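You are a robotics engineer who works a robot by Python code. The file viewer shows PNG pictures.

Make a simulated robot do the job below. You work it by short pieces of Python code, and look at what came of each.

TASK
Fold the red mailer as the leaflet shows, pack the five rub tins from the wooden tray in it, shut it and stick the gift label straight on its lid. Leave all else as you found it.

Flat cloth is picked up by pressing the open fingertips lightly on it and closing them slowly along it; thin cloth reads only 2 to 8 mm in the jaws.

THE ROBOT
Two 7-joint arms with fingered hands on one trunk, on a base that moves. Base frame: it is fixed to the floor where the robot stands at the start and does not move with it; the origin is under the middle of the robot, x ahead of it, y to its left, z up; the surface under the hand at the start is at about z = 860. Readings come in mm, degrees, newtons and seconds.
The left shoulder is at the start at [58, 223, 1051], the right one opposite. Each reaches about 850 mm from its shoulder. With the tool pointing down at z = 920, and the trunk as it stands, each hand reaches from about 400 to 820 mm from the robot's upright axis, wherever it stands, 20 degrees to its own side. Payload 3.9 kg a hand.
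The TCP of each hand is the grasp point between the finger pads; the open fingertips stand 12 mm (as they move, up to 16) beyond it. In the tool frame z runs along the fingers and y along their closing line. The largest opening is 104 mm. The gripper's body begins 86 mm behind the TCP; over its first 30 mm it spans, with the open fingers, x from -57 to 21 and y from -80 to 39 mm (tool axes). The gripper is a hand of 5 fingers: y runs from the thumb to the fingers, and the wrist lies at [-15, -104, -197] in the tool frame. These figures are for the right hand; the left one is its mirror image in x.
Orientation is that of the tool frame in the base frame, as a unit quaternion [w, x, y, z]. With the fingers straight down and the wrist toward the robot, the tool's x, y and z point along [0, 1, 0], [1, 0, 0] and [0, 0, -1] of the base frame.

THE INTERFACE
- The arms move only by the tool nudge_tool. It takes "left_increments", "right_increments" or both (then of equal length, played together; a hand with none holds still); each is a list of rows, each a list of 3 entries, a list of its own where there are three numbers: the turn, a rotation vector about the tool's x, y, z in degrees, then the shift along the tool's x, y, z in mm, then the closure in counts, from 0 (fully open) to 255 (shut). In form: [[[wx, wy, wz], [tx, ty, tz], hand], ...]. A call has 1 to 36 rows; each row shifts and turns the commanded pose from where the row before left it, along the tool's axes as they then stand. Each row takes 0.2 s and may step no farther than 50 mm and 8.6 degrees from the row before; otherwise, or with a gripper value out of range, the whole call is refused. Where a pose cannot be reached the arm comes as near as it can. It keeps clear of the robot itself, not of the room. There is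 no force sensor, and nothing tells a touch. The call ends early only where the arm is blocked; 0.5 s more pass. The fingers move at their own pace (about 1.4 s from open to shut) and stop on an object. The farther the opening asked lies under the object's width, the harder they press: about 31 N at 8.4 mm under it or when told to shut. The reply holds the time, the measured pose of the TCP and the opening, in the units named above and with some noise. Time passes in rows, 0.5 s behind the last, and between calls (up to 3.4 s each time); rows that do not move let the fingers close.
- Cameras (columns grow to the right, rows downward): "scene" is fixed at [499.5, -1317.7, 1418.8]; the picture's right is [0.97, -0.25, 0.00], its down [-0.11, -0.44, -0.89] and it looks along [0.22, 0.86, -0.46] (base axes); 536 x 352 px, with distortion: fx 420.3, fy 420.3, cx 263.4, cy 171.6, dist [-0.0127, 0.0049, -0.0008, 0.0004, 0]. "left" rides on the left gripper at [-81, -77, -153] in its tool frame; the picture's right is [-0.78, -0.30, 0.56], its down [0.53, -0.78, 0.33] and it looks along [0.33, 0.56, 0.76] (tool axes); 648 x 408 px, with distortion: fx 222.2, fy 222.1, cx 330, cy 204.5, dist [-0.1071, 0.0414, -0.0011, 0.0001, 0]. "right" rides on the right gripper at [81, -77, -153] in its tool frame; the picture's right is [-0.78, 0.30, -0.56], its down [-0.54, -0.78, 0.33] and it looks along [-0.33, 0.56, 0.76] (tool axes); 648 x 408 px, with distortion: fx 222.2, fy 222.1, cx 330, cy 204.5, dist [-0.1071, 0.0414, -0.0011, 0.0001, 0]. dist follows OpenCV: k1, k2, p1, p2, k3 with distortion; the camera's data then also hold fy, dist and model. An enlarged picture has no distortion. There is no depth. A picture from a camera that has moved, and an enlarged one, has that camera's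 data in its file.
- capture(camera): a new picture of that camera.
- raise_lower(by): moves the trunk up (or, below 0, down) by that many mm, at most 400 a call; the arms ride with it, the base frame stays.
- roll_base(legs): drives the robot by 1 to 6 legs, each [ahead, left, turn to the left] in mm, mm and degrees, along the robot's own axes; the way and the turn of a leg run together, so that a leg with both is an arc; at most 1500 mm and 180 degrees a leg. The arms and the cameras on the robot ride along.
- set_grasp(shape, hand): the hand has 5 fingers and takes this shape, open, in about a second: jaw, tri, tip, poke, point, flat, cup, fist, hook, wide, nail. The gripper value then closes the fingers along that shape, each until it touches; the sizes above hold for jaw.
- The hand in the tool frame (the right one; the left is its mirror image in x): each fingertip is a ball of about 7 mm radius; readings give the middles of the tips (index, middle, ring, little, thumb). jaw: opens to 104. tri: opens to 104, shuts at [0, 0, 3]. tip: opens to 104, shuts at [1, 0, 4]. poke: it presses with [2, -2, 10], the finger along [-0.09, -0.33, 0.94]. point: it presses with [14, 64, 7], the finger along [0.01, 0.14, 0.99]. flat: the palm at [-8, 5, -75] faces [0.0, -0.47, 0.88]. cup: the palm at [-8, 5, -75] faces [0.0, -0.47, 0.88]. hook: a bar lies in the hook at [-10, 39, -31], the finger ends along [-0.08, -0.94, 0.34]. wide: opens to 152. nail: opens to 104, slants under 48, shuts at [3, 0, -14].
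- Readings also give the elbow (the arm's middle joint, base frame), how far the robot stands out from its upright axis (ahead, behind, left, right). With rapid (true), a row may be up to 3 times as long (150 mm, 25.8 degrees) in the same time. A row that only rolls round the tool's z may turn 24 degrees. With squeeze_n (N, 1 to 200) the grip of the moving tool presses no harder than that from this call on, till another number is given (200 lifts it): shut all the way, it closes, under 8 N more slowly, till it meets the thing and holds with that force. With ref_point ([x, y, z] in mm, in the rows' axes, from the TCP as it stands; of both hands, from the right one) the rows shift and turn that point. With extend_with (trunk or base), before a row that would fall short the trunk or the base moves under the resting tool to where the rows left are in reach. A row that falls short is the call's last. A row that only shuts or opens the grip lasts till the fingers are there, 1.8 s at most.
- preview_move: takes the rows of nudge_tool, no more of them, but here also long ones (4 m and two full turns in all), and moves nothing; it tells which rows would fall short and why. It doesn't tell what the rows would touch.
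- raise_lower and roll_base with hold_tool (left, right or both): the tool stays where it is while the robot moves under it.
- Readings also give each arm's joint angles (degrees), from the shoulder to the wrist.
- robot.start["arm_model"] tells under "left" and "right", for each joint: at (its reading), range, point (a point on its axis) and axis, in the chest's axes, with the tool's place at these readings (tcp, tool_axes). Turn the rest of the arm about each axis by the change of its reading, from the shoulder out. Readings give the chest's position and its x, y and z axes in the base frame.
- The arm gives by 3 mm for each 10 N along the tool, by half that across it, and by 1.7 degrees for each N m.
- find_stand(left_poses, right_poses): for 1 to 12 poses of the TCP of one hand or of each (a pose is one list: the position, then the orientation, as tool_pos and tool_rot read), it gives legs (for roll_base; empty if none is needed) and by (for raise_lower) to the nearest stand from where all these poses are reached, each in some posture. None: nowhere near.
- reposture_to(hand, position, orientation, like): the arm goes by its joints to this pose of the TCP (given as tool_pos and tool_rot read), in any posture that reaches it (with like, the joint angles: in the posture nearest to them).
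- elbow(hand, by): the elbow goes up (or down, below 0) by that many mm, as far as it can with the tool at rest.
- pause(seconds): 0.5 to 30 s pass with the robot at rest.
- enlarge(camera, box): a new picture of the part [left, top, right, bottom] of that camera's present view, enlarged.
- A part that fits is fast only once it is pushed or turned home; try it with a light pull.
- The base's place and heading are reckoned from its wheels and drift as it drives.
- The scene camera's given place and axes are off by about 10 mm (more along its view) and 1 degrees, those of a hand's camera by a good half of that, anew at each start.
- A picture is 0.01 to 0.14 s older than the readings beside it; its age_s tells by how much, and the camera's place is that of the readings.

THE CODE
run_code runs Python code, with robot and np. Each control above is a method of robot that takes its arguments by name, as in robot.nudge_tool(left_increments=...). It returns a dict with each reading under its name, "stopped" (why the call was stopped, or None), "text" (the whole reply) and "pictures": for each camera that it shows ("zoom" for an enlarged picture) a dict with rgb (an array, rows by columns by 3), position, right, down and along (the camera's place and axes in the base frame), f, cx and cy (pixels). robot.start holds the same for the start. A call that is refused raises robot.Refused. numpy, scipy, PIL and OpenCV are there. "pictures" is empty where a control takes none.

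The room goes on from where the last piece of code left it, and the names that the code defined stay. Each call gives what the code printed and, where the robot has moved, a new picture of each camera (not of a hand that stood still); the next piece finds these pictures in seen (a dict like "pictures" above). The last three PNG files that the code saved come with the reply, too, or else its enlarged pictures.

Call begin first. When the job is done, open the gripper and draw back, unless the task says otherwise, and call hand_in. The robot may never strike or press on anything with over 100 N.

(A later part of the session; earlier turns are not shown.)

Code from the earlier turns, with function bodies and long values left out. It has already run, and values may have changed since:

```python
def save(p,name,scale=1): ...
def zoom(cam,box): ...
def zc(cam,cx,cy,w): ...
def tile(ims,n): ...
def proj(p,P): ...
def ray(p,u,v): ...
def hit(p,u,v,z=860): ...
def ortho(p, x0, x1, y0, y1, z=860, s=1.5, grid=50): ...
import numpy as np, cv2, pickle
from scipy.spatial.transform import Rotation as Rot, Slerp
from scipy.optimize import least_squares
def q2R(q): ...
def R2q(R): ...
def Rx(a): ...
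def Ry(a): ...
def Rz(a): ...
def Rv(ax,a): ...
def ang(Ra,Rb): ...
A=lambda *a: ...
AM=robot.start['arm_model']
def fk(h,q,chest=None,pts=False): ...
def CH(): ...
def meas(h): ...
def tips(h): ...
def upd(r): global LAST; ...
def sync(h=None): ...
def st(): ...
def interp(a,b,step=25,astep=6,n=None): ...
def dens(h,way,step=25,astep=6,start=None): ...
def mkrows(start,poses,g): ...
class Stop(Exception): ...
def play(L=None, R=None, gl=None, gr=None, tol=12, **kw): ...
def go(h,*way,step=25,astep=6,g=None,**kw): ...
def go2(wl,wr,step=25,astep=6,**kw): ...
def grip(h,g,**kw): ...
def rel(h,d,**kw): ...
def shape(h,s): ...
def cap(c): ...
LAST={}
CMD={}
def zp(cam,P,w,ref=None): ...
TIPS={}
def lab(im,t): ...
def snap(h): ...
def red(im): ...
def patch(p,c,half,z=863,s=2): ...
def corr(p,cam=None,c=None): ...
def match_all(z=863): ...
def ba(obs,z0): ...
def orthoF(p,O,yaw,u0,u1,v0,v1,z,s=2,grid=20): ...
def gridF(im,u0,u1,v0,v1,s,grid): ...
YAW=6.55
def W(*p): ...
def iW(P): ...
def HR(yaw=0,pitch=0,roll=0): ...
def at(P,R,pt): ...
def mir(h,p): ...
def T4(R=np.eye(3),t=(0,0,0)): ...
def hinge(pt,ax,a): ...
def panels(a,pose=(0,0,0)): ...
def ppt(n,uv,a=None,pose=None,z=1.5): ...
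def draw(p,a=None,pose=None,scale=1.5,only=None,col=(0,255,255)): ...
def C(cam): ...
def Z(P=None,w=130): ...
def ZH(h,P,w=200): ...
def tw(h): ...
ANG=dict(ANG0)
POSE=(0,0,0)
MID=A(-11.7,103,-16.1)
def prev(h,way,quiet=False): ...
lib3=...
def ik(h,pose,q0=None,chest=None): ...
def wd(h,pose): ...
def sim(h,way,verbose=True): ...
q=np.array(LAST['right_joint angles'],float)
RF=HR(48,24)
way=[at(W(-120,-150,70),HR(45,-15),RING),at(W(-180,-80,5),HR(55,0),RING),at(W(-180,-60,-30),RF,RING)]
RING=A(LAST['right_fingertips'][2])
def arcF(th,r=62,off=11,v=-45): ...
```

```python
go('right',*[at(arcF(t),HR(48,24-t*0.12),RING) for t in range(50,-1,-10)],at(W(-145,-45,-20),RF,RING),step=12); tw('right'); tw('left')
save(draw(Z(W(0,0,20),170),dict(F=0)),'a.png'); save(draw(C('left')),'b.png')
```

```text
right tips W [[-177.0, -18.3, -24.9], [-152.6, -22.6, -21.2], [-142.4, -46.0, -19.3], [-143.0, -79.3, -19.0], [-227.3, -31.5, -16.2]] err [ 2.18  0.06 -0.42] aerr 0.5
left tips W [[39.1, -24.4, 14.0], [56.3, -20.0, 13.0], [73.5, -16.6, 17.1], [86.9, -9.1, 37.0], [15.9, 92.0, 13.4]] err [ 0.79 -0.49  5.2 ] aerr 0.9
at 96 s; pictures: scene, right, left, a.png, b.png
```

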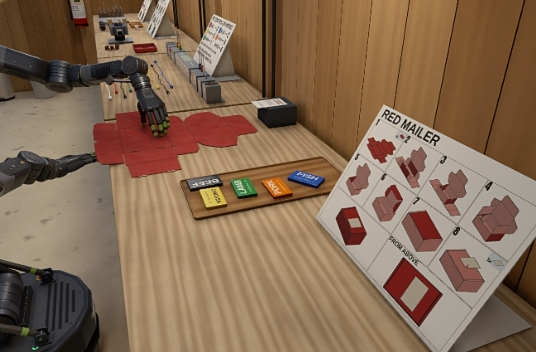

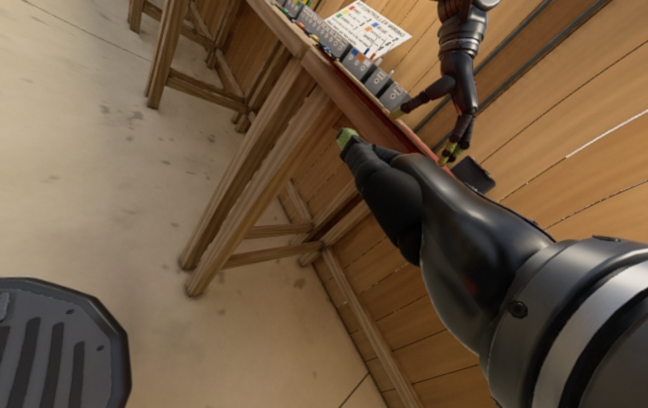

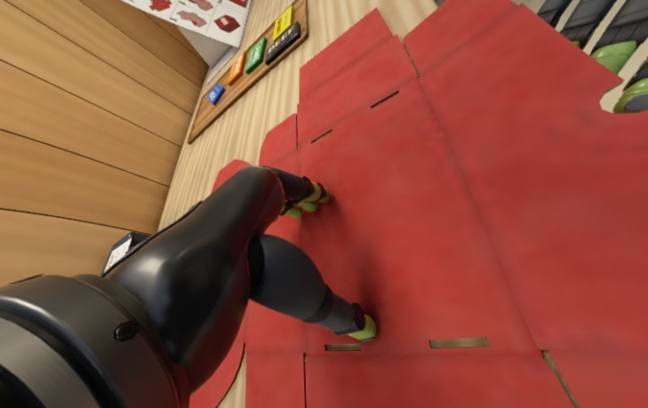

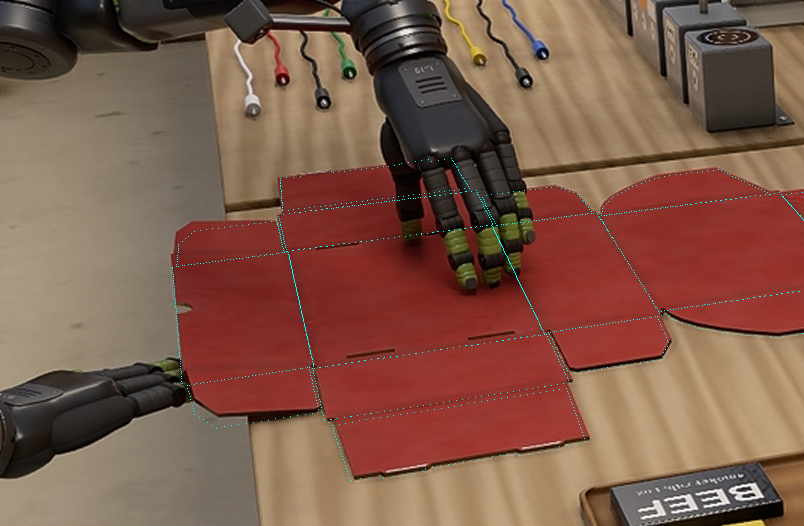

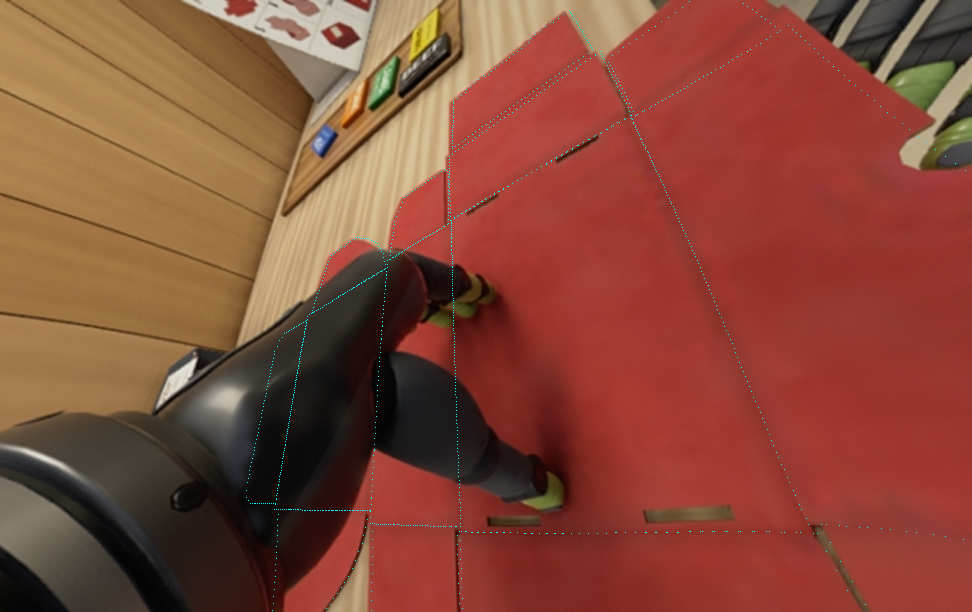

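```python
RL=HR(-88)
go('left',(W(30,35,28),HR(-75)),(W(-15,25,28),RL),(W(-15,25,16),RL),step=15)
go('left',(W(-15,25,9.5),RL),step=4); tw('left')
go('right',at(W(-140,-45,-15),RF,RING),*[at(arcF(t),HR(48,24-t*0.15),RING) for t in range(0,61,5)],step=10); tw('right'); tw('left')
a=draw(Z(W(0,0,20),170),dict(F=60))
go('right',*[at(arcF(t),HR(48,24-t*0.15),RING) for t in range(65,91,5)],step=10); tw('right'); tw('left')
save(tile([a,draw(Z(W(0,0,20),170),dict(F=90))],2),'a.png')
```

```text
left tips W [[-20.1, -33.2, 13.8], [-2.0, -33.0, 13.3], [15.2, -33.4, 16.9], [29.9, -29.2, 36.8], [-16.5, 85.4, 13.8]] err [-0.15  0.97  6.8 ] aerr 0.7
right tips W [[-152.7, -16.2, 43.6], [-128.2, -21.6, 44.7], [-117.8, -43.5, 47.8], [-117.3, -78.0, 55.3], [-201.8, -29.7, 59.0]] err [-0.87  0.51 -1.99] aerr 0.4
left tips W [[-18.3, -34.5, 14.5], [1.1, -35.2, 13.7], [17.0, -34.5, 17.8], [31.6, -30.1, 37.7], [-15.2, 84.1, 13.6]] err [ 1.55 -0.13  7.1 ] aerr 1.2
right tips W [[-123.2, -20.0, 60.1], [-98.2, -23.1, 61.0], [-88.9, -46.8, 60.3], [-86.6, -77.7, 72.9], [-171.0, -30.7, 79.0]] err [ 0.66 -0.96  0.49] aerr 0.8
left tips W [[-17.4, -34.0, 14.0], [0.5, -34.5, 13.6], [17.9, -34.0, 17.2], [32.5, -29.6, 37.1], [-14.6, 84.7, 13.5]] err [2.25 0.47 6.8 ] aerr 1.0
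at 104 s; pictures: scene, right, left, a.png
```

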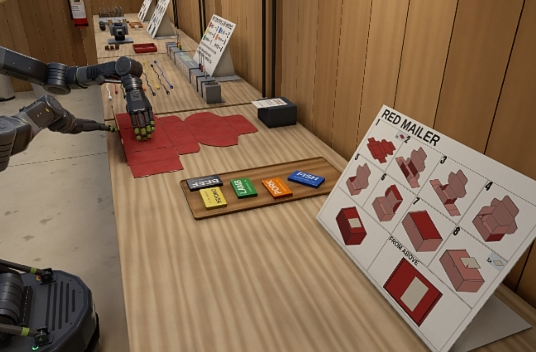

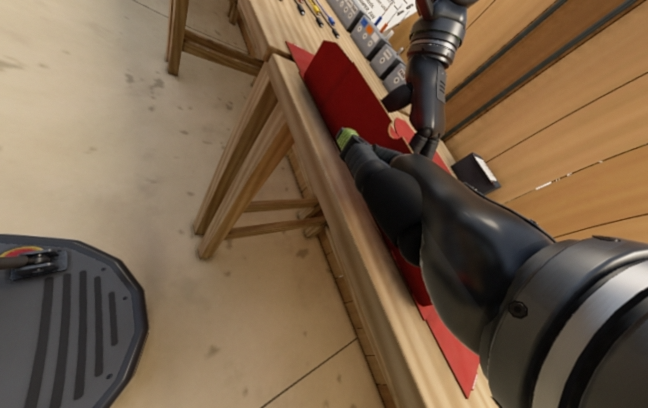

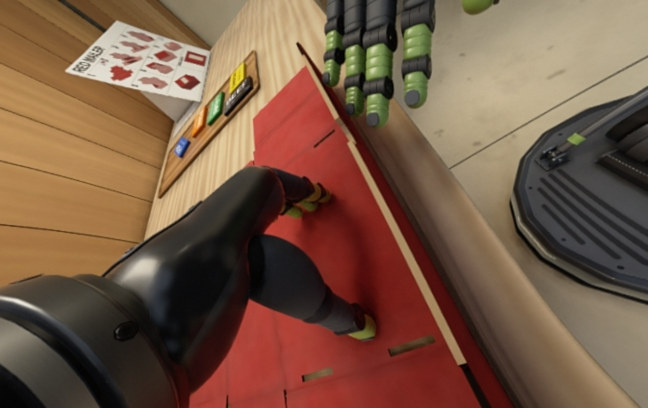

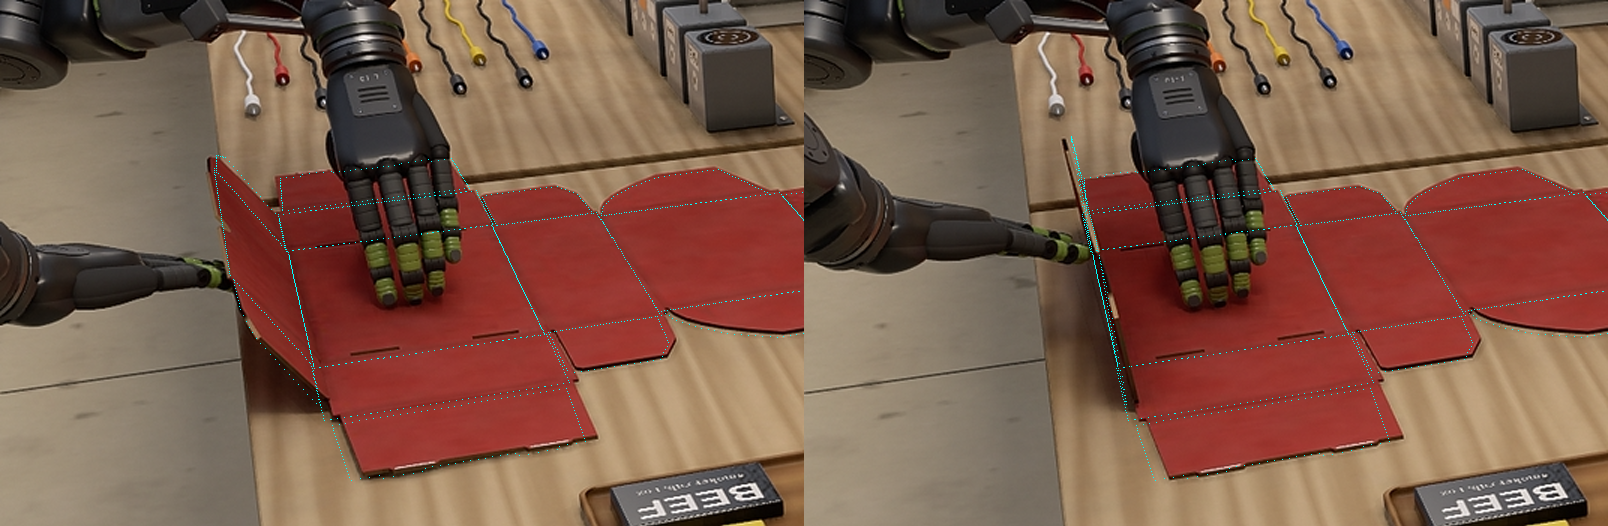

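```python
lib4=r'''
from scipy.ndimage import map_coordinates, distance_transform_edt as edt
def masks(p):
    f=cv2.GaussianBlur(p['rgb'],(0,0),0.6).astype(np.float32); r,g,b=f[...,0],f[...,1],f[...,2]
    rd=((r-g)/(r+g+10)>0.30)&(r>35)&(abs(g-b)<0.22*r)
    bg=(~rd)&(r>85)&(r>=g*0.98)&(r>b*1.08)
    return rd,bg
def fit(pics,free,a=None,pose=None,iters=4,rad=(10,6,4,3),verbose=True):
    a=dict(ANG if a is None else a); pose=list(POSE if pose is None else pose)
    D=[]
    for p in pics:
        rd,bg=masks(p); sd=edt(~rd)-edt(rd); sd=sd-0.5*np.sign(sd); D.append((sd,edt(~bg),edt(~rd)))
    def unpack(x):
        aa=dict(a); pp=list(pose)
        for k,v in zip(free,x):
            if k in('u','v','y'): pp['uvy'.index(k)]=v
            else: aa[k]=v
        return aa,pp
    x=np.array([pose['uvy'.index(k)] if k in('u','v','y') else a[k] for k in free],float); x0=x.copy()
    for it in range(iters):
        aa,pp=unpack(x); PN=panels(aa,pp); sel=[]
        for p,(sd,dbg,drd) in zip(pics,D):
            H,Wd=sd.shape; m=np.zeros((H,Wd),np.uint8); L={}
            for n,(T,pl) in PN.items():
                pts=np.concatenate([np.linspace(pl[i],pl[(i+1)%len(pl)],max(2,int(np.linalg.norm(pl[i]-pl[(i+1)%len(pl)])/6)),endpoint=False) for i in range(len(pl))])
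                side=np.sign((p['position']-(T[:3,:3]@pl[0]+T[:3,3]))@T[:3,2]); pts=pts+A(0,0,1.4*side)
                Q=pts@T[:3,:3].T+T[:3,3]; d=Q-p['position']; ok=(d@p['along'])/np.linalg.norm(d,axis=1)>0.42
                uv=proj(p,Q)
                if ok.sum()>2: cv2.fillPoly(m,[np.round(uv[ok]).astype(np.int32)],1)
                L[n]=(pts,uv,ok,p['f']/np.maximum(d@p['along'],1))
            m=cv2.morphologyEx(m,cv2.MORPH_CLOSE,np.ones((7,7),np.uint8)); din=edt(m); s={}
            for n,(pts,uv,ok,sc) in L.items():
                ok=ok&(uv[:,0]>3)&(uv[:,0]<Wd-4)&(uv[:,1]>3)&(uv[:,1]<H-4)
                i=np.where(ok)[0]; c=np.round(uv[i]).astype(int); R_=rad[min(it,len(rad)-1)]*sc[i]+1
                k=(din[c[:,1],c[:,0]]<=2)&(abs(sd[c[:,1],c[:,0]])<R_)&(dbg[c[:,1],c[:,0]]<abs(sd[c[:,1],c[:,0]])+2.5+2*sc[i])
                if k.any(): s[n]=(pts[i[k]],sc[i[k]])
            sel.append(s)
        def f(x):
            PN=panels(*unpack(x)); res=[(x-x0)*0.05]
            for p,(sd,_,_),s in zip(pics,D,sel):
                for n,(pts,sc) in s.items():
                    T=PN[n][0]; uv=proj(p,pts@T[:3,:3].T+T[:3,3])
                    res.append(map_coordinates(sd,[uv[:,1],uv[:,0]],order=1,mode='nearest')/sc)
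            return np.concatenate(res)
        s=least_squares(lambda d:f(x+d*1.0),np.zeros(len(x)),loss='cauchy',f_scale=1.5,jac=lambda d:np.stack([(f(x+d+e*0.2)-f(x+d-e*0.2))/0.4 for e in np.eye(len(x))],1),max_nfev=15); x=x+s.x
    aa,pp=unpack(x)
    if verbose:
        sdv=np.sqrt(np.diag(np.linalg.inv(s.jac.T@s.jac+1e-6*np.eye(len(x)))))
        print('fit',{k:'%.1f(%.1f)'%(v,e) for k,v,e in zip(free,x,sdv)},'n',len(s.fun),'med %.2f'%np.median(abs(s.fun)))
    return aa,tuple(pp)
def show(pics,name='a.png',scale=1.3,n=2,**kw): save(tile([draw(p,scale=scale,**kw) for p in pics],n),name)
'''
open('lib4.py','w').write(lib4); exec(lib4)
go('right',*[at(arcF(t),HR(48,24-t*0.15),RING) for t in (80,70,60,50)],step=10)
pics=[Z(W(0,0,20),170),C('left'),C('right')]
ANG,POSE=fit(pics,['u','v','y','F'],dict(ANG,F=70),(0,0,1.5)); show(pics)
```

```text
fit {'u': '2.3(0.1)', 'v': '-2.7(0.2)', 'y': '1.3(0.0)', 'F': '54.0(0.1)'} n 486 med 0.66
at 106 s; pictures: scene, right, a.png
```

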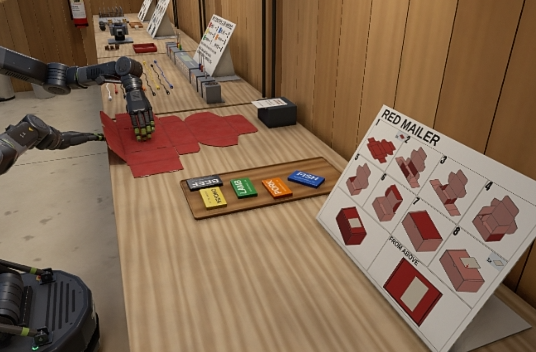

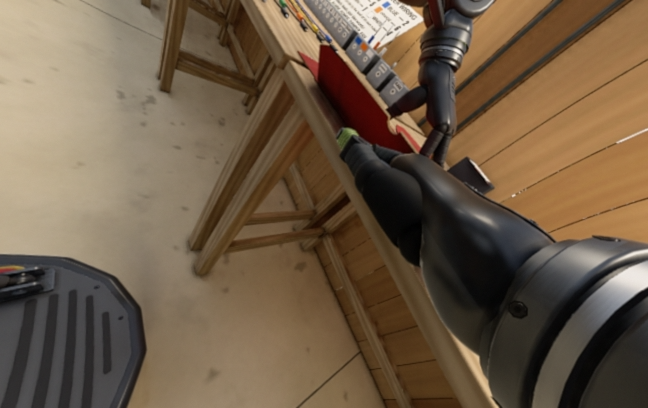

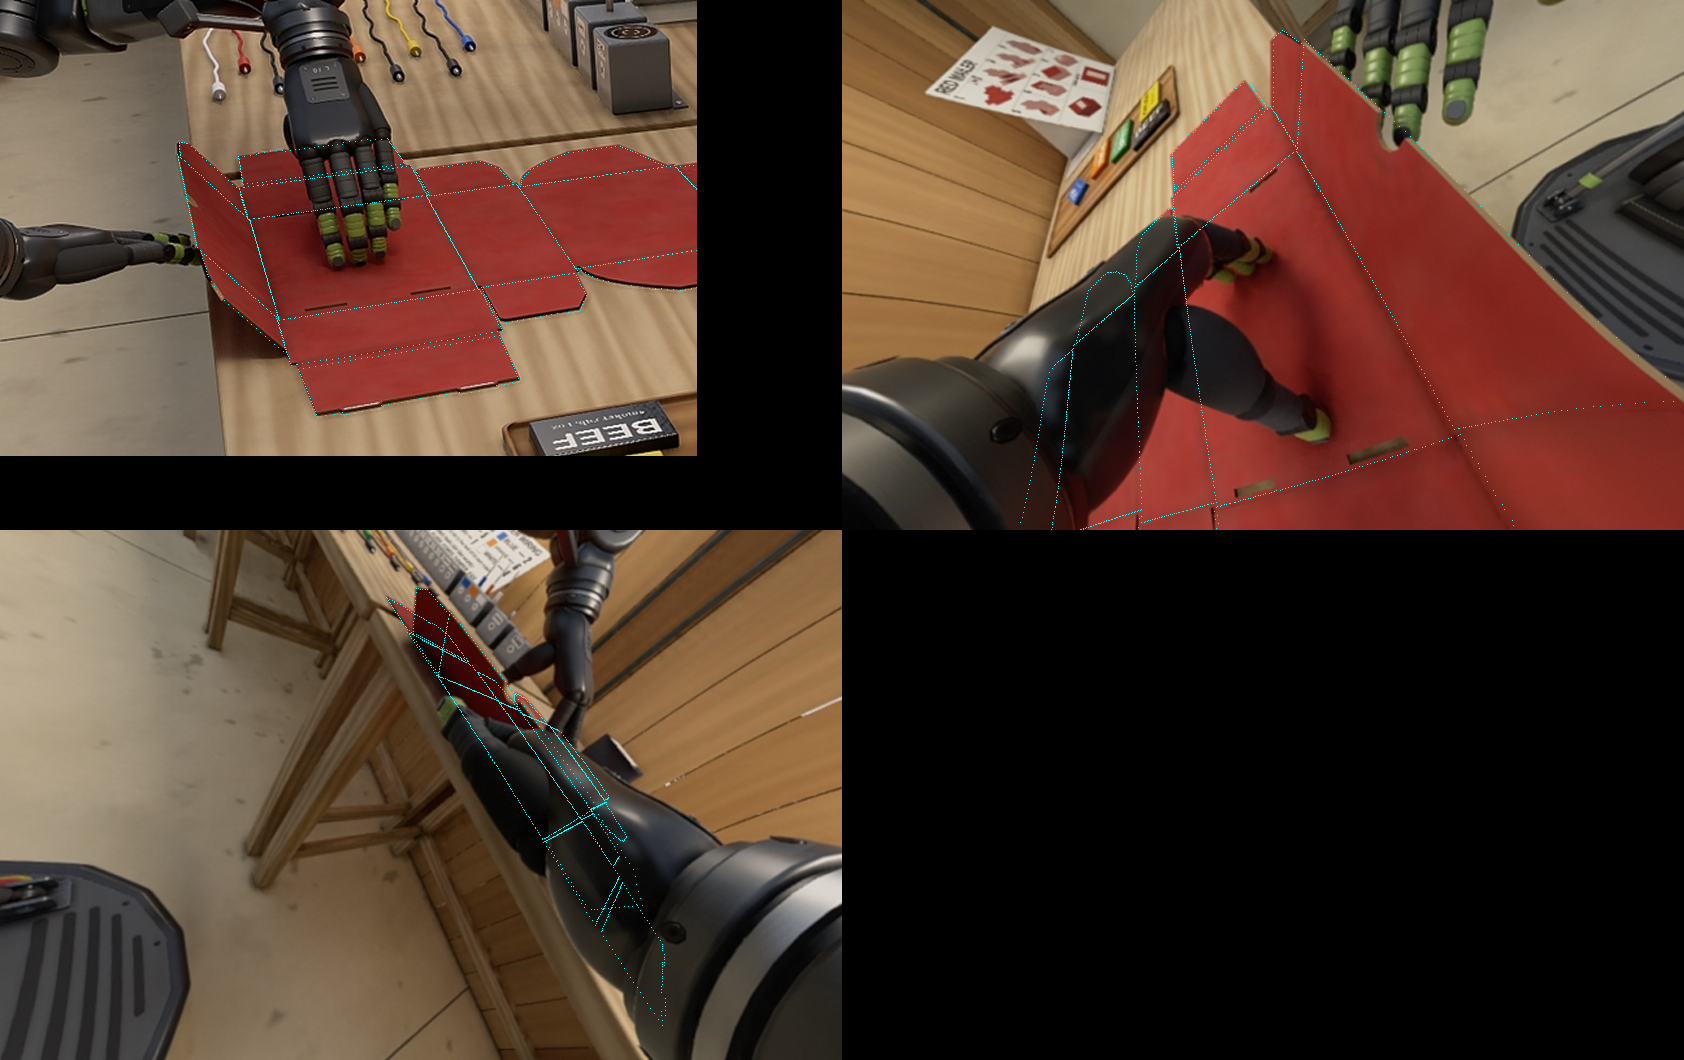

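```python
rel('right',Rz(YAW)@A(-30,0,0))
def obs(free,cams=('scene','left','right'),zc_=None,w=170,disp=True,**init):
    global ANG,POSE,pics
    pics=[Z(W(0,0,20) if zc_ is None else zc_,w) if c=='scene' else C(c) for c in cams]
    a=dict(ANG); pose=list(POSE)
    for k,v in init.items():
        if k in 'uvy': pose['uvy'.index(k)]=v
        else: a[k]=v
    ANG,POSE=fit(pics,free,a,pose)
    if disp: show(pics,scale=1.2)
obs(['u','v','y','F'],('scene','left'),disp=False)
upd(robot.pause(seconds=15))
obs(['u','v','y','F'],('scene','left'),disp=False)
save(pics[0],'a.png')
```

```text
fit {'u': '2.3(0.1)', 'v': '-1.9(0.3)', 'y': '1.3(0.0)', 'F': '53.9(0.2)'} n 388 med 0.64
fit {'u': '2.2(0.1)', 'v': '-2.1(0.3)', 'y': '1.3(0.0)', 'F': '53.8(0.2)'} n 385 med 0.64
at 122 s; pictures: scene, right, a.png
```

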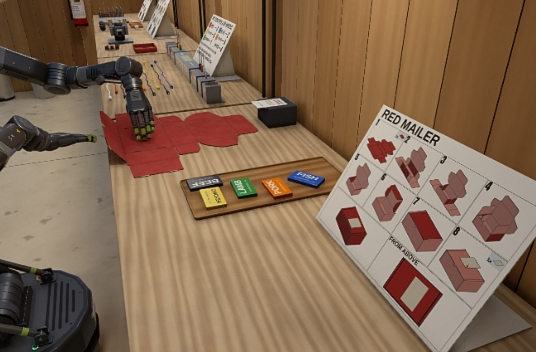

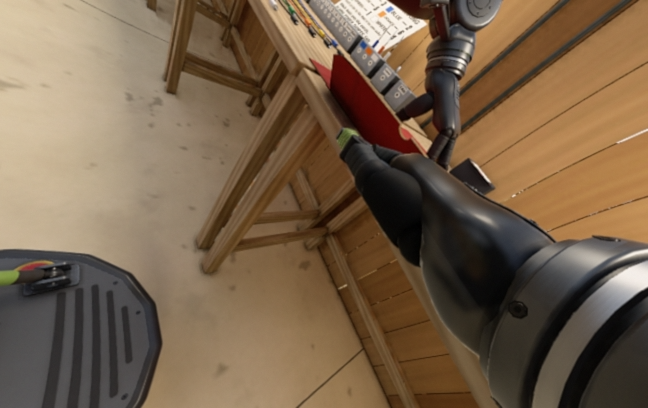

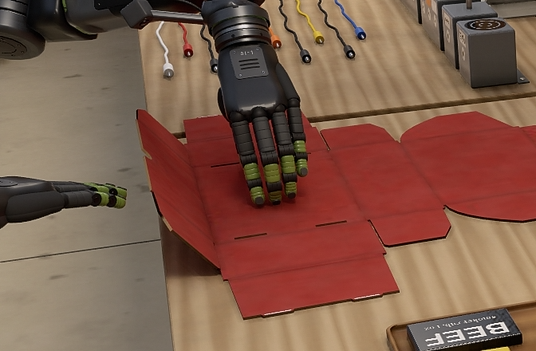

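```python
go('left',(W(-15,25,26),RL),(W(27,20,26),RL),(W(27,20,17),RL),step=15)
go('left',(W(27,20,9.5),RL),step=4); tw('left')
RING=A(LAST['right_fingertips'][2]); print(LAST['right_fingertips'])
def arcF(th,r=60,off=11,v=5):
    return ppt('F',(-77-r,v),dict(ANG,F=th),z=1.5-off)
def RFt(t): return HR(32,24-t*0.17)
way=[at(arcF(45),RFt(45),RING)]+[at(arcF(t),RFt(t),RING) for t in range(50,126,5)]
if prev('right',way[::4]+way[-1:]):
    go('right',*way,step=10); tw('right'); tw('left')
    obs(['u','v','y','F'],('scene','left'),disp=False,F=123); a=draw(pics[0])
    go('right',*[at(arcF(t),RFt(t),RING) for t in range(115,69,-10)],step=10)
    obs(['u','v','y','F'],('scene','left'),disp=False,F=86)
    save(tile([a,draw(pics[0])],2),'a.png')
```

```text
left tips W [[23.4, -37.3, 13.3], [40.8, -36.8, 13.3], [58.7, -37.5, 16.4], [73.4, -33.4, 36.3], [27.2, 81.3, 13.3]] err [1.36 2.05 6.3 ] aerr 0.7
[[11.2, 94.2, -20.8], [-9.7, 106.3, -18.7], [-32.9, 98.4, -24.0], [-55.4, 74.6, -36.8], [39.9, 56.9, -46.6]]
every row is in reach
right tips W [[-75.8, 37.8, 57.4], [-53.1, 26.5, 55.6], [-46.5, 2.4, 62.6], [-56.2, -29.5, 72.1], [-122.8, 41.1, 80.3]] err [2.42 0.25 2.43] aerr 0.8
left tips W [[24.4, -38.6, 13.1], [42.4, -38.3, 12.7], [59.7, -38.6, 16.5], [74.3, -34.2, 36.4], [27.5, 80.0, 12.2]] err [2.16 0.85 5.7 ] aerr 1.3
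fit {'u': '6.3(0.1)', 'v': '-0.6(0.3)', 'y': '0.3(0.0)', 'F': '120.6(0.3)'} n 425 med 0.66
fit {'u': '5.9(0.1)', 'v': '-1.0(0.3)', 'y': '0.3(0.0)', 'F': '78.8(0.2)'} n 371 med 0.68
at 131 s; pictures: scene, right, left, a.png
```

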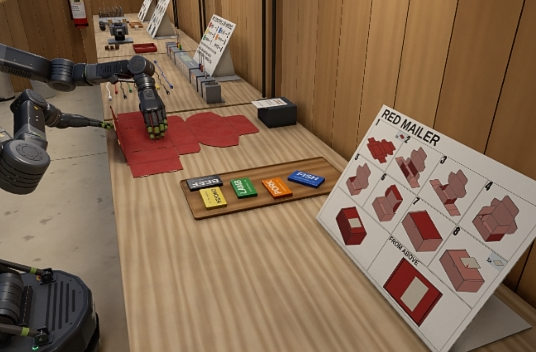

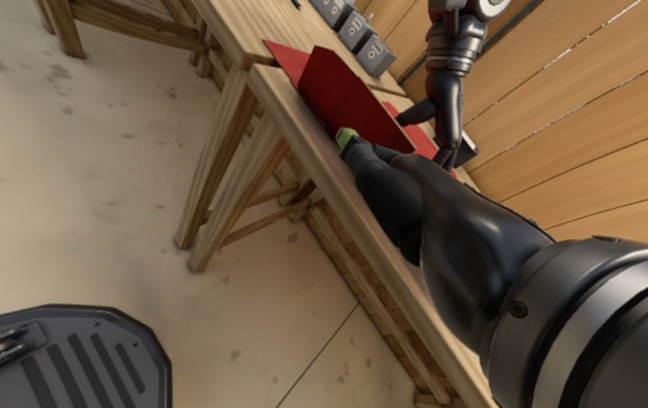

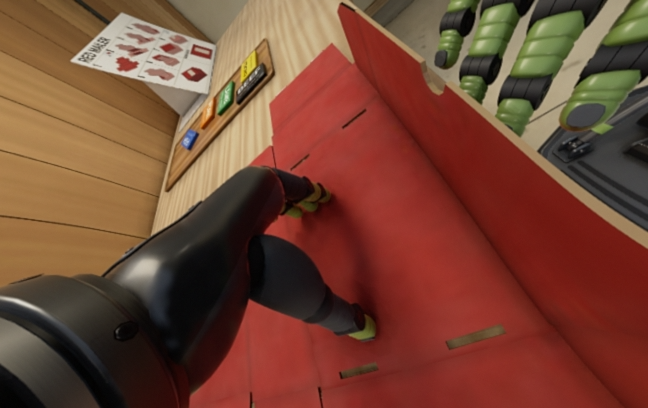

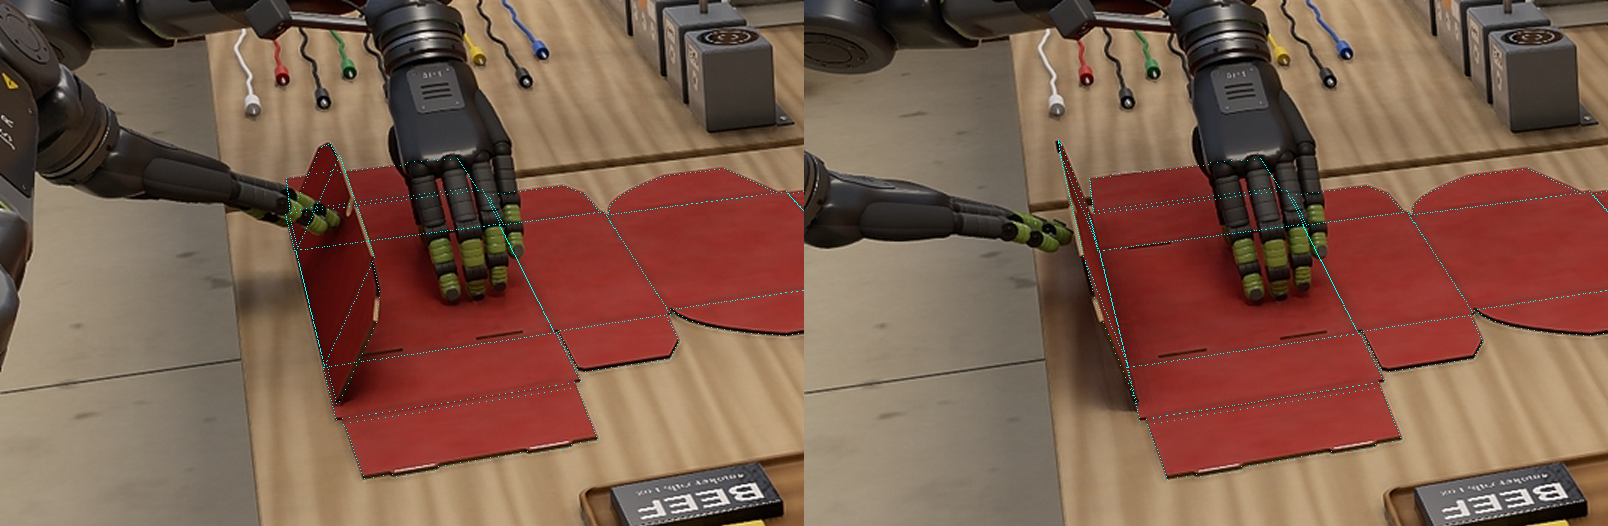

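```python
go('right',*[at(arcF(t),RFt(t),RING) for t in list(range(80,136,5))],step=10); tw('right'); tw('left')
obs(['u','v','y','F'],('scene','left'),disp=False,F=131); a=draw(pics[0])
go('right',*[at(arcF(t),RFt(t),RING) for t in range(125,69,-10)],step=10)
obs(['u','v','y','F'],('scene','left'),disp=False,F=87)
save(tile([a,draw(pics[0])],2),'a.png')
```

```text
right tips W [[-65.7, 37.5, 47.8], [-42.5, 27.7, 48.3], [-36.4, 4.1, 55.1], [-45.2, -28.1, 65.7], [-111.4, 42.8, 74.7]] err [ 0.11 -0.56  0.89] aerr 0.6
left tips W [[23.8, -38.7, 13.0], [41.8, -38.4, 12.6], [59.1, -38.8, 16.3], [73.7, -34.5, 36.2], [27.1, 79.9, 12.3]] err [1.66 0.65 5.7 ] aerr 1.1
fit {'u': '6.3(0.1)', 'v': '-0.7(0.3)', 'y': '0.2(0.0)', 'F': '131.9(0.4)'} n 390 med 0.63
fit {'u': '5.9(0.1)', 'v': '-1.2(0.3)', 'y': '0.2(0.0)', 'F': '88.1(0.1)'} n 359 med 0.45
at 137 s; pictures: scene, a.png
```

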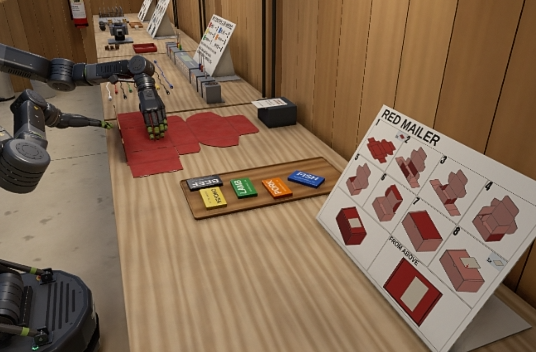

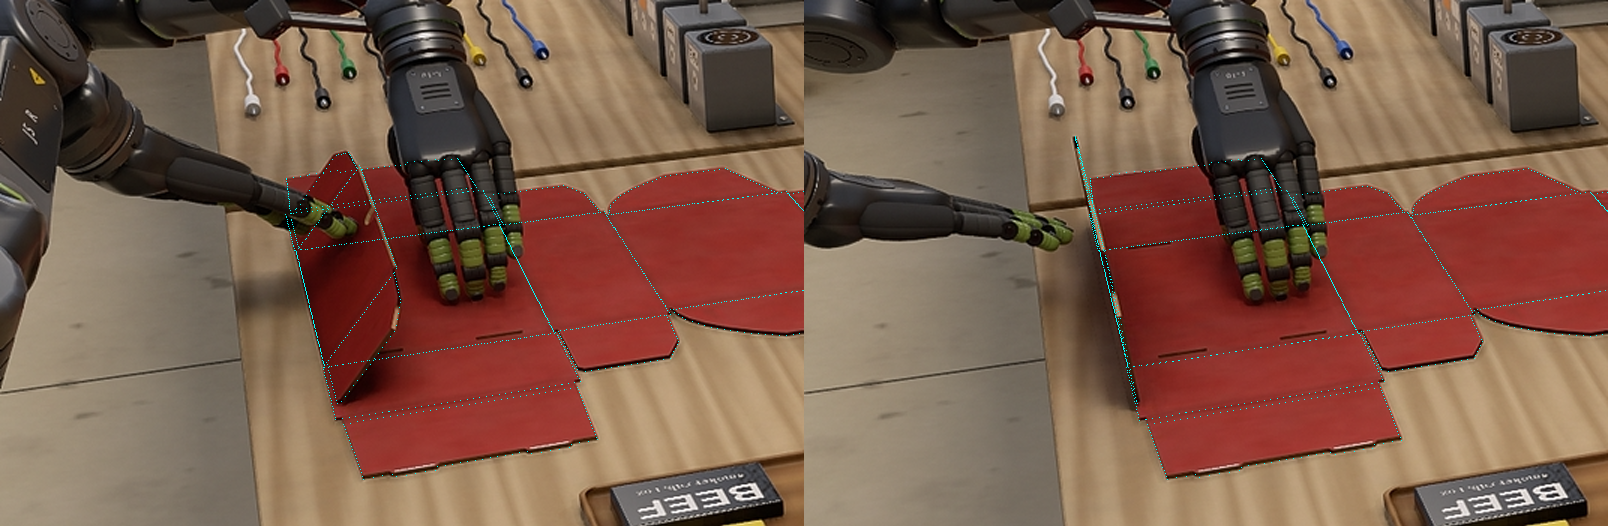

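```python
lib5=r'''
MCP=np.array([(8,27,-63),(-10,29,-62),(-27,24,-65),(-44,17,-69)],float)
FL_=[(40,24,20),(44,26,20),(42,24,20),(34,20,19)]
def handmodel(h,tp=None):
    tp=np.array(LAST[h+'_fingertips'] if tp is None else tp,float)
    if tp is not None and h=='left' and tp[3,0]>0: tp=tp*A(-1,1,1)
    S_=[]
    def seg(a,b,r0,r1,name):
        n=max(2,int(np.linalg.norm(A(a)-A(b))/7)+1)
        for t in np.linspace(0,1,n): S_.append((A(a)*(1-t)+A(b)*t,r0*(1-t)+r1*t,name))
    def chain(m,t,L,out):
        d=t-m; D=np.linalg.norm(d); e=d/D; n=out-(out@e)*e; n/=np.linalg.norm(n)
        for b in np.arange(0,120,1.):
            an=np.radians([0,-b,-1.8*b]); P=np.cumsum(np.stack([np.cos(an),np.sin(an)],1)*A(L)[:,None],0)
            if np.linalg.norm(P[-1])<=D: break
        c=P[:,0]+1j*P[:,1]; c=c*D/c[-1]
        return [m]+[m+z.real*e+z.imag*n for z in c]
    for i,nm in enumerate(['index','middle','ring','little']):
        d=tp[i]-MCP[i]; J=chain(MCP[i],tp[i],FL_[i],A(0,d[2],-d[1]))
        seg(J[0],J[1],10,9,nm+'1');seg(J[1],J[2],9,8.5,nm+'2');seg(J[2],J[3],8.5,8,nm+'3')
        seg(MCP[i],(-15+(MCP[i,0]+17)*0.6,-42,-116),13,20,'palm')
    b=A(6,-33,-98); d=tp[4]-b
    J=chain(b,tp[4],(48,36,24),A(0.3,-d[2],d[1]))
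    seg(J[0],J[1],18,14,'thumb1');seg(J[1],J[2],11,10,'thumb2');seg(J[2],J[3],10,9,'thumb3')
    seg((-15,-62,-141),(-15,-104,-197),36,42,'wrist')
    seg((20,-62,-141),(81,-77,-153),8,8,'stalk'); S_.append((A(86,-84,-163),24,'camera'))
    P=np.array([s[0] for s in S_]); 
    if h=='left': P=P*A(-1,1,1)
    return P,np.array([s[1] for s in S_]),[s[2] for s in S_]
def pdist(Q,T,pl):
    q=(Q-T[:3,3])@T[:3,:3]; c=pl[:,:2]; a=c; b=np.roll(c,-1,0); e=b-a
    t=np.clip(((q[:,None,:2]-a)*e).sum(-1)/(e*e).sum(-1),0,1); d2=np.linalg.norm(q[:,None,:2]-(a+t[...,None]*e),axis=-1).min(1)
    y=q[:,1:2]; x=q[:,0:1]
    cr=((a[:,1]>y)!=(b[:,1]>y))&(x<(b[:,0]-a[:,0])*(y-a[:,1])/np.where(e[:,1]==0,1e-9,e[:,1])+a[:,0])
    d2[cr.sum(1)%2==1]=0
    return np.hypot(d2,q[:,2]-1.5)-1.5
def clr(h,pose,a=None,bp=None,tp=None,lim=12,hm=None,ret=False):
    P,r,nm=hm if hm is not None else handmodel(h,tp); Q=pose[0]+P@pose[1].T; out={}
    for n,(T,pl) in panels(ANG if a is None else a,POSE if bp is None else bp).items():
        d=pdist(Q,T,pl)-r; i=d.argmin(); out[n]=(d[i],nm[i])
    w=iW(Q); d=np.where(w[:,0]>-122,w[:,2],np.hypot(w[:,0]+122,np.maximum(w[:,2],0)))-r; i=d.argmin(); out['table']=(d[i],nm[i])
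    if ret: return out
    return ' '.join('%s:%.0f(%s)'%(k,d,n) for k,(d,n) in sorted(out.items(),key=lambda z:z[1][0]) if d<lim)
def hh(pl,pr,tl=None,tr=None):
    P,r,n=handmodel('left',tl); Q=pl[0]+P@pl[1].T; P2,r2,n2=handmodel('right',tr); Q2=pr[0]+P2@pr[1].T
    D=np.linalg.norm(Q[:,None]-Q2[None],axis=-1)-r[:,None]-r2[None]; i,j=np.unravel_index(D.argmin(),D.shape); return round(D[i,j]),n[i],n2[j]
def drawhand(im,p,h,scale=1,pose=None,tp=None):
    P,r,nm=handmodel(h,tp); pose=pose or meas(h); Q=pose[0]+P@pose[1].T; uv=(proj(p,Q)+.5)*scale-.5; z=(Q-p['position'])@p['along']
    for (u,v),rr,zz in list(zip(uv,r,z))[::2]: cv2.circle(im,(int(u),int(v)),int(rr*p['f']/zz*scale),(255,255,0),1)
    return im
def frame(d,n,dt,nt):
    # rotation taking tool direction dt to world d and tool direction nt as near as can be to world n
    def B(a,b):
        a=A(a)/np.linalg.norm(a); b=A(b)-(A(b)@a)*a; b/=np.linalg.norm(b); return np.stack([a,b,np.cross(a,b)],1)
    return Rz(YAW)@B(d,n)@B(dt,nt).T
FD=A(0,0.88,0.47); FN=A(0,-0.47,0.88)
'''
open('lib5.py','w').write(lib5); exec(lib5)
TIPS['flat',0]=np.array(LAST['right_fingertips'])
p=Z(W(-60,0,90),190); im=draw(p,scale=2); drawhand(im,p,'left',2); drawhand(im,p,'right',2); save(im,'a.png')
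print(clr('left',meas('left'))); print(clr('right',meas('right'),lim=30))
```

```text
floor:0(thumb3) table:3(thumb3)
F:12(ring3)
at 137 s; pictures: a.png
```

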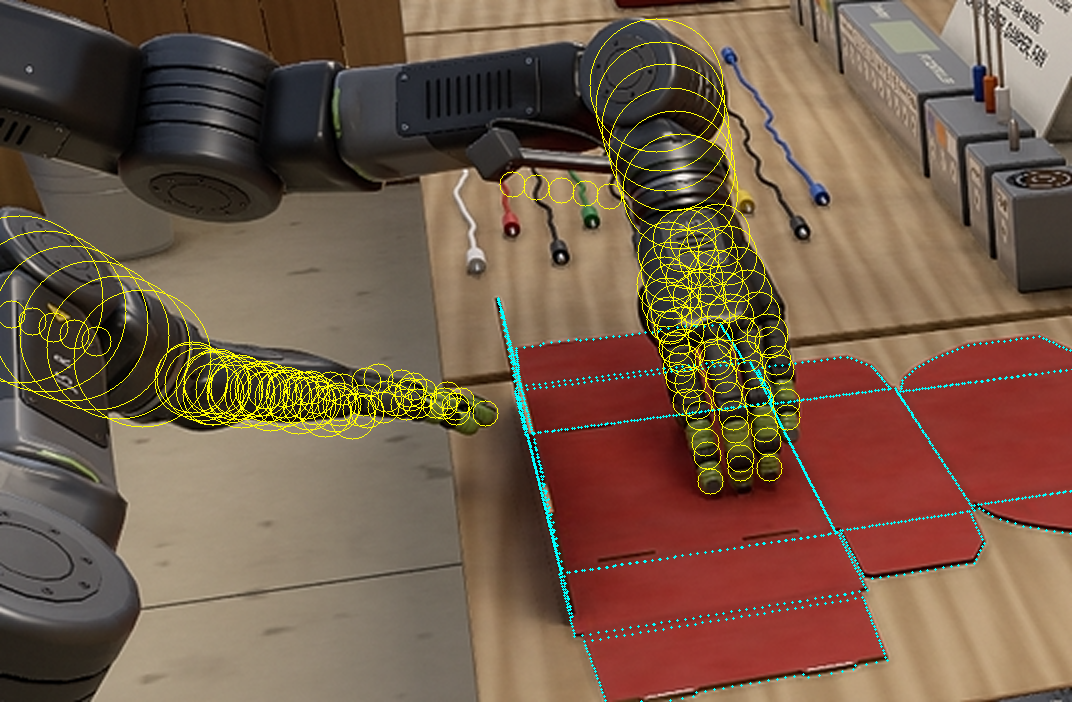

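```python
lib5=lib5.replace("seg((20,-62,-141),(81,-77,-153),8,8,'stalk'); S_.append((A(86,-84,-163),24,'camera'))","seg((20,-80,-162),(85,-88,-170),8,8,'stalk'); S_.append((A(88,-89,-169),24,'camera'))")
open('lib5.py','w').write(lib5); exec(lib5)
def chest_after(f,l,t):
    cp,cR=CH(); x,y,hd=LAST['robot x, y, heading']; c=A(x,y,0)
    return c+Rz(hd)@A(f,l,0)+Rz(t)@(cp-c),Rz(t)@cR
def sim(h,way,chest=None,q=None,start=None,extra=None):
    cur=start or CMD[h]
    for k,w in enumerate(way):
        e=0
        for p in interp(cur,w,50,12): q,e1=ik(h,p,q,chest); e=max(e,e1)
        cur=w; P=fk(h,q,chest,pts=True)[2]
        print(np.round(q).astype(int),'e %.1f'%e,'wd %.0f'%np.linalg.norm(P[5]-P[1]),'elb',np.round(iW(P[3])).astype(int),extra(k,w) if extra else '')
    return q
FLT=TIPS['flat',0]; MID=FLT[1]
def backpose(th,bp,r=85,v=-72,off=10.5):
    t=np.radians(th); n=A(-np.sin(t),0,np.cos(t)); s=A(np.cos(t),0,np.sin(t))
    beta=np.interp(th,[0,12,20,35,140],[-10,-6,0,9,11]); gam=np.interp(th,[0,20,50,90,135],[-20,-12,10,27,32])
    b,g=np.radians(beta),np.radians(gam)
    d=np.sin(b)*n+np.cos(b)*(np.cos(g)*A(0,1,0)-np.sin(g)*s)
    rl=np.interp(th,[0,90,135],[0,10,15])
    nn=Rv((0,1,0),rl)@n
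    R=Rz(bp[2])@frame(d,-nn,FD,FN)
    return at(ppt('B',(77+r,v),dict(ANG,B=th),bp,z=1.5-off),R,MID)
bp=(-45,0,0); ths=[20,35,50,70,90,110,132]
ch=chest_after(30,0,20)
way=[backpose(t,bp) for t in ths]
q=sim('right',[(W(0,-300,150),HR(70,10))]+way,ch,extra=lambda k,w:clr('right',w,dict(ANG,B=ths[max(k-1,0)]),bp,lim=20))
print()
for roll in (0,-25):
    wl=[(W(-70,40,130),HR(0,0,roll)),(W(-70,40,62),HR(0,0,roll)),(W(-120,40,62),HR(0,0,roll)),(W(-85,40,180),HR(0,-20,roll))]
    sim('left',wl,ch); print()
```

```text
[ -1  66  29  99 104 -86 -45] e 38.7 wd 438 elb [-298 -497  193] 
[ 20  34   5  68  98 -69 -98] e 0.0 wd 545 elb [-253 -351   66] R3:-13(camera) BR:-12(palm) table:-11(camera) DR:-10(little2) B:-9(index2) lid:-5(middle2) R:14(thumb3) floor:16(thumb3) R2:20(thumb1)
[  35   32    3   47  102  -84 -125] e 0.0 wd 593 elb [-196 -323   96] table:-32(camera) BR:-5(index1) B:-4(index2) lid:-2(middle2) DR:-2(middle2) R3:8(camera)
[  39   35   -1   51   98  -87 -133] e 0.0 wd 587 elb [-180 -330  116] BR:-5(index1) B:-4(index2) lid:-2(middle2) DR:-1(middle2) table:5(camera)
[  34   38    0   70   95  -84 -137] e 0.0 wd 540 elb [-200 -355  110] BR:-5(index2) B:-4(index2) lid:-2(middle2) DR:-1(index1)
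[  24   42    4   92   88  -77 -138] e 0.0 wd 466 elb [-233 -385  102] DR:-6(index1) B:-4(index2) BR:-3(index2) lid:-2(index2)
[   9   40   14  111   82  -68 -145] e 0.0 wd 391 elb [-291 -399   75] DR:-6(index1) B:-5(index2) BR:-3(index2) lid:-3(index2)
[  -7   31   22  126   75  -57 -161] e 0.0 wd 325 elb [-376 -389   42] DR:-6(index1) B:-4(index2) lid:-3(index2) BR:-2(index2)

[  60   -2  -56  104   25 -106   49] e 0.0 wd 419 elb [-292  274  153] 
[ 53   1 -61 103  20 -98  50] e 0.0 wd 423 elb [-317  283  120] 
[  50    4  -63  114   19 -104   54] e 0.0 wd 377 elb [-334  292  105] 
[  75   -5  -55   88   52 -115   53] e 0.0 wd 481 elb [-255  268  236] 

[ 50   6 -45 109  36 -90  53] e 0.0 wd 398 elb [-335  307  110] 
[ 43   8 -49 107  32 -81  51] e 0.0 wd 406 elb [-369  311   80] 
[ 38  12 -50 118  30 -85  55] e 0.0 wd 358 elb [-395  322   65] 
[  61   -2  -39   96   51 -109   58] e 0.0 wd 451 elb [-286  280  166]
at 137 s; pictures: none, as the robot has not moved
```

```python
lib5=lib5.replace("FL_=[(40,24,20),(44,26,20),(42,24,20),(34,20,19)]","FL_=[(38,23,19),(43,26,20),(41,24,20),(31,18,18)]")
open('lib5.py','w').write(lib5); exec(lib5)
shape('right','point'); grip('right',0); play(R=[CMD['right']]*5); TIPS['point',0]=np.array(LAST['right_fingertips']); print(TIPS['point',0].tolist())
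shape('right','flat'); play(R=[CMD['right']]*5); print(LAST['right_fingertips'])
def optpath(ths,bp,tp,ref,x0,name):
    hm=handmodel('right',tp); P,rr,nm=hm; out=[]; xp=np.array(x0,float)
    tipm=np.array([n[-1] in '23' and not n.startswith('thumb') for n in nm])
    for th in ths:
        PN=panels(dict(ANG,B=th),bp)
        def pose(x):
            r,v,off,yaw,el,rl=x
            d=Rz(yaw)@A(np.cos(np.radians(el)),0,np.sin(np.radians(el)))
            R=Rz(bp[2])@frame(d,Rv(d,rl)@A(0,0,-1),FD,FN)
            return at(ppt('B',(77+r,v),dict(ANG,B=th),bp,z=1.5-off),R,ref)
        def f(x):
            ps=pose(x); Q=ps[0]+P@ps[1].T; D={n:pdist(Q,*PN[n])-rr for n in('B','lid','BR','DR','FR')}
            dw=np.minimum(D['B'],D['lid']); w=iW(Q)
            wr=iW(ps[0]+ps[1]@A(-15,-104,-197))
            return np.concatenate([[dw[tipm].min()*3,min(dw[~tipm].min()-4,0)*2,min(D['BR'].min()-7,0)*2,min(D['DR'].min()-2,0),min(D['FR'].min()-15,0),min((w[:,2]-rr).min()-20,0)*2,max(wr[0]-110,0)*0.15,min(wr[2]-95,0)*0.2,(x[0]-85)*0.06,(x[1]+72)*0.3],(x-xp)*[.02,.02,0,.08,.08,.08]])
        s=least_squares(f,xp,diff_step=1e-3,max_nfev=60); xp=s.x; out.append(pose(xp))
        print(name,th,np.round(xp).astype(int),'wr',np.round(iW(out[-1][0]+out[-1][1]@A(-15,-104,-197))).astype(int),clr('right',out[-1],dict(ANG,B=th),bp,hm=hm,lim=20))
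    return out
ths=[20,30,40,50,60,75,90,110,132]
wf=optpath(ths,bp,FLT,MID,[120,-72,11,90,-1,15],'flat')
wp=optpath(ths,bp,TIPS['point',0],TIPS['point',0][0],[130,-72,11,90,5,5],'point')
```

```text
[[13.1, 58.5, 1.6], [-10.2, -7.3, -56.8], [-24.7, -9.1, -62.3], [-37.1, -9.6, -66.4], [18.5, 31.1, -27.2]]
[[10.1, 93.1, -19.8], [-11.3, 106.0, -19.2], [-32.9, 96.5, -24.3], [-55.0, 76.3, -35.9], [39.6, 56.8, -46.8]]
flat 20 [125 -69  -6  78   4  19] wr [ 112 -341   83] DR:-8(ring1) lid:-3(middle3) BR:9(palm) B:16(index3)
flat 30 [123 -71  -8  79   9  21] wr [ 107 -345   82] DR:-4(ring1) lid:-1(middle3) BR:10(palm)
flat 40 [123 -71  -9  80  10  22] wr [  99 -346   91] DR:-3(ring1) lid:-0(middle3) BR:12(palm)
flat 50 [123 -71  -9  82  11  22] wr [  90 -346  100] DR:-2(ring1) lid:-0(middle3) BR:13(palm)
flat 60 [123 -71  -9  83  13  22] wr [  79 -347  105] DR:-2(ring1) lid:-0(middle2) BR:12(palm)
flat 75 [122 -72 -10  86  15  22] wr [  63 -347  104] DR:-2(ring1) lid:-0(middle2) BR:8(palm) B:18(ring2)
flat 90 [100 -73 -12  91  -1  19] wr [  49 -341  159] DR:-2(middle1) lid:-1(ring2) B:5(ring2) BR:7(ring2)
flat 110 [101 -75 -15 101  -9  17] wr [  54 -324  186] DR:-11(middle1) lid:-4(middle2) B:-2(ring3) BR:6(ring2)
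flat 132 [103 -72 -25 121 -30  25] wr [  78 -233  241] DR:-11(thumb3) lid:-7(ring3) B:-6(ring3) BR:11(ring2)
point 20 [129 -81  20  72  -3   1] wr [ 118 -310  138] DR:-11(ring1) lid:-7(index2) table:19(index3) BR:19(thumb1)
point 30 [126 -83  13  76  -5  -6] wr [ 109 -308  173] DR:-11(ring1) lid:-6(index3)
point 40 [126 -82  12  75  -5  -6] wr [  95 -307  194] DR:-10(middle1) lid:-6(index3)
point 50 [ 89 -72   3  72  -7  -9] wr [  35 -289  196] DR:-9(ring1) lid:-6(index3) B:-3(index3) BR:9(thumb2)
point 60 [ 85 -72 -10  64  -9 -14] wr [ -25 -270  218] lid:0(index3) B:0(index3) DR:2(little1) BR:14(middle1)
point 75 [ 85 -72 -10  58  -9 -17] wr [ -73 -256  223] lid:0(index3) B:0(index3) DR:2(little1) BR:17(middle1)
point 90 [ 85 -72 -10  52  -7 -19] wr [-120 -245  215] lid:0(index3) B:0(index3) DR:2(little1)
point 110 [ 85 -72 -10  52  -7 -19] wr [-147 -245  207] DR:-13(palm) lid:-1(index2) B:0(index3)
point 132 [ 90 -81 -31  61   5  14] wr [-125 -319  117] DR:-4(palm) lid:2(index1) BR:6(little1) FR:9(thumb1) B:16(index2)
at 141 s; pictures: scene
```

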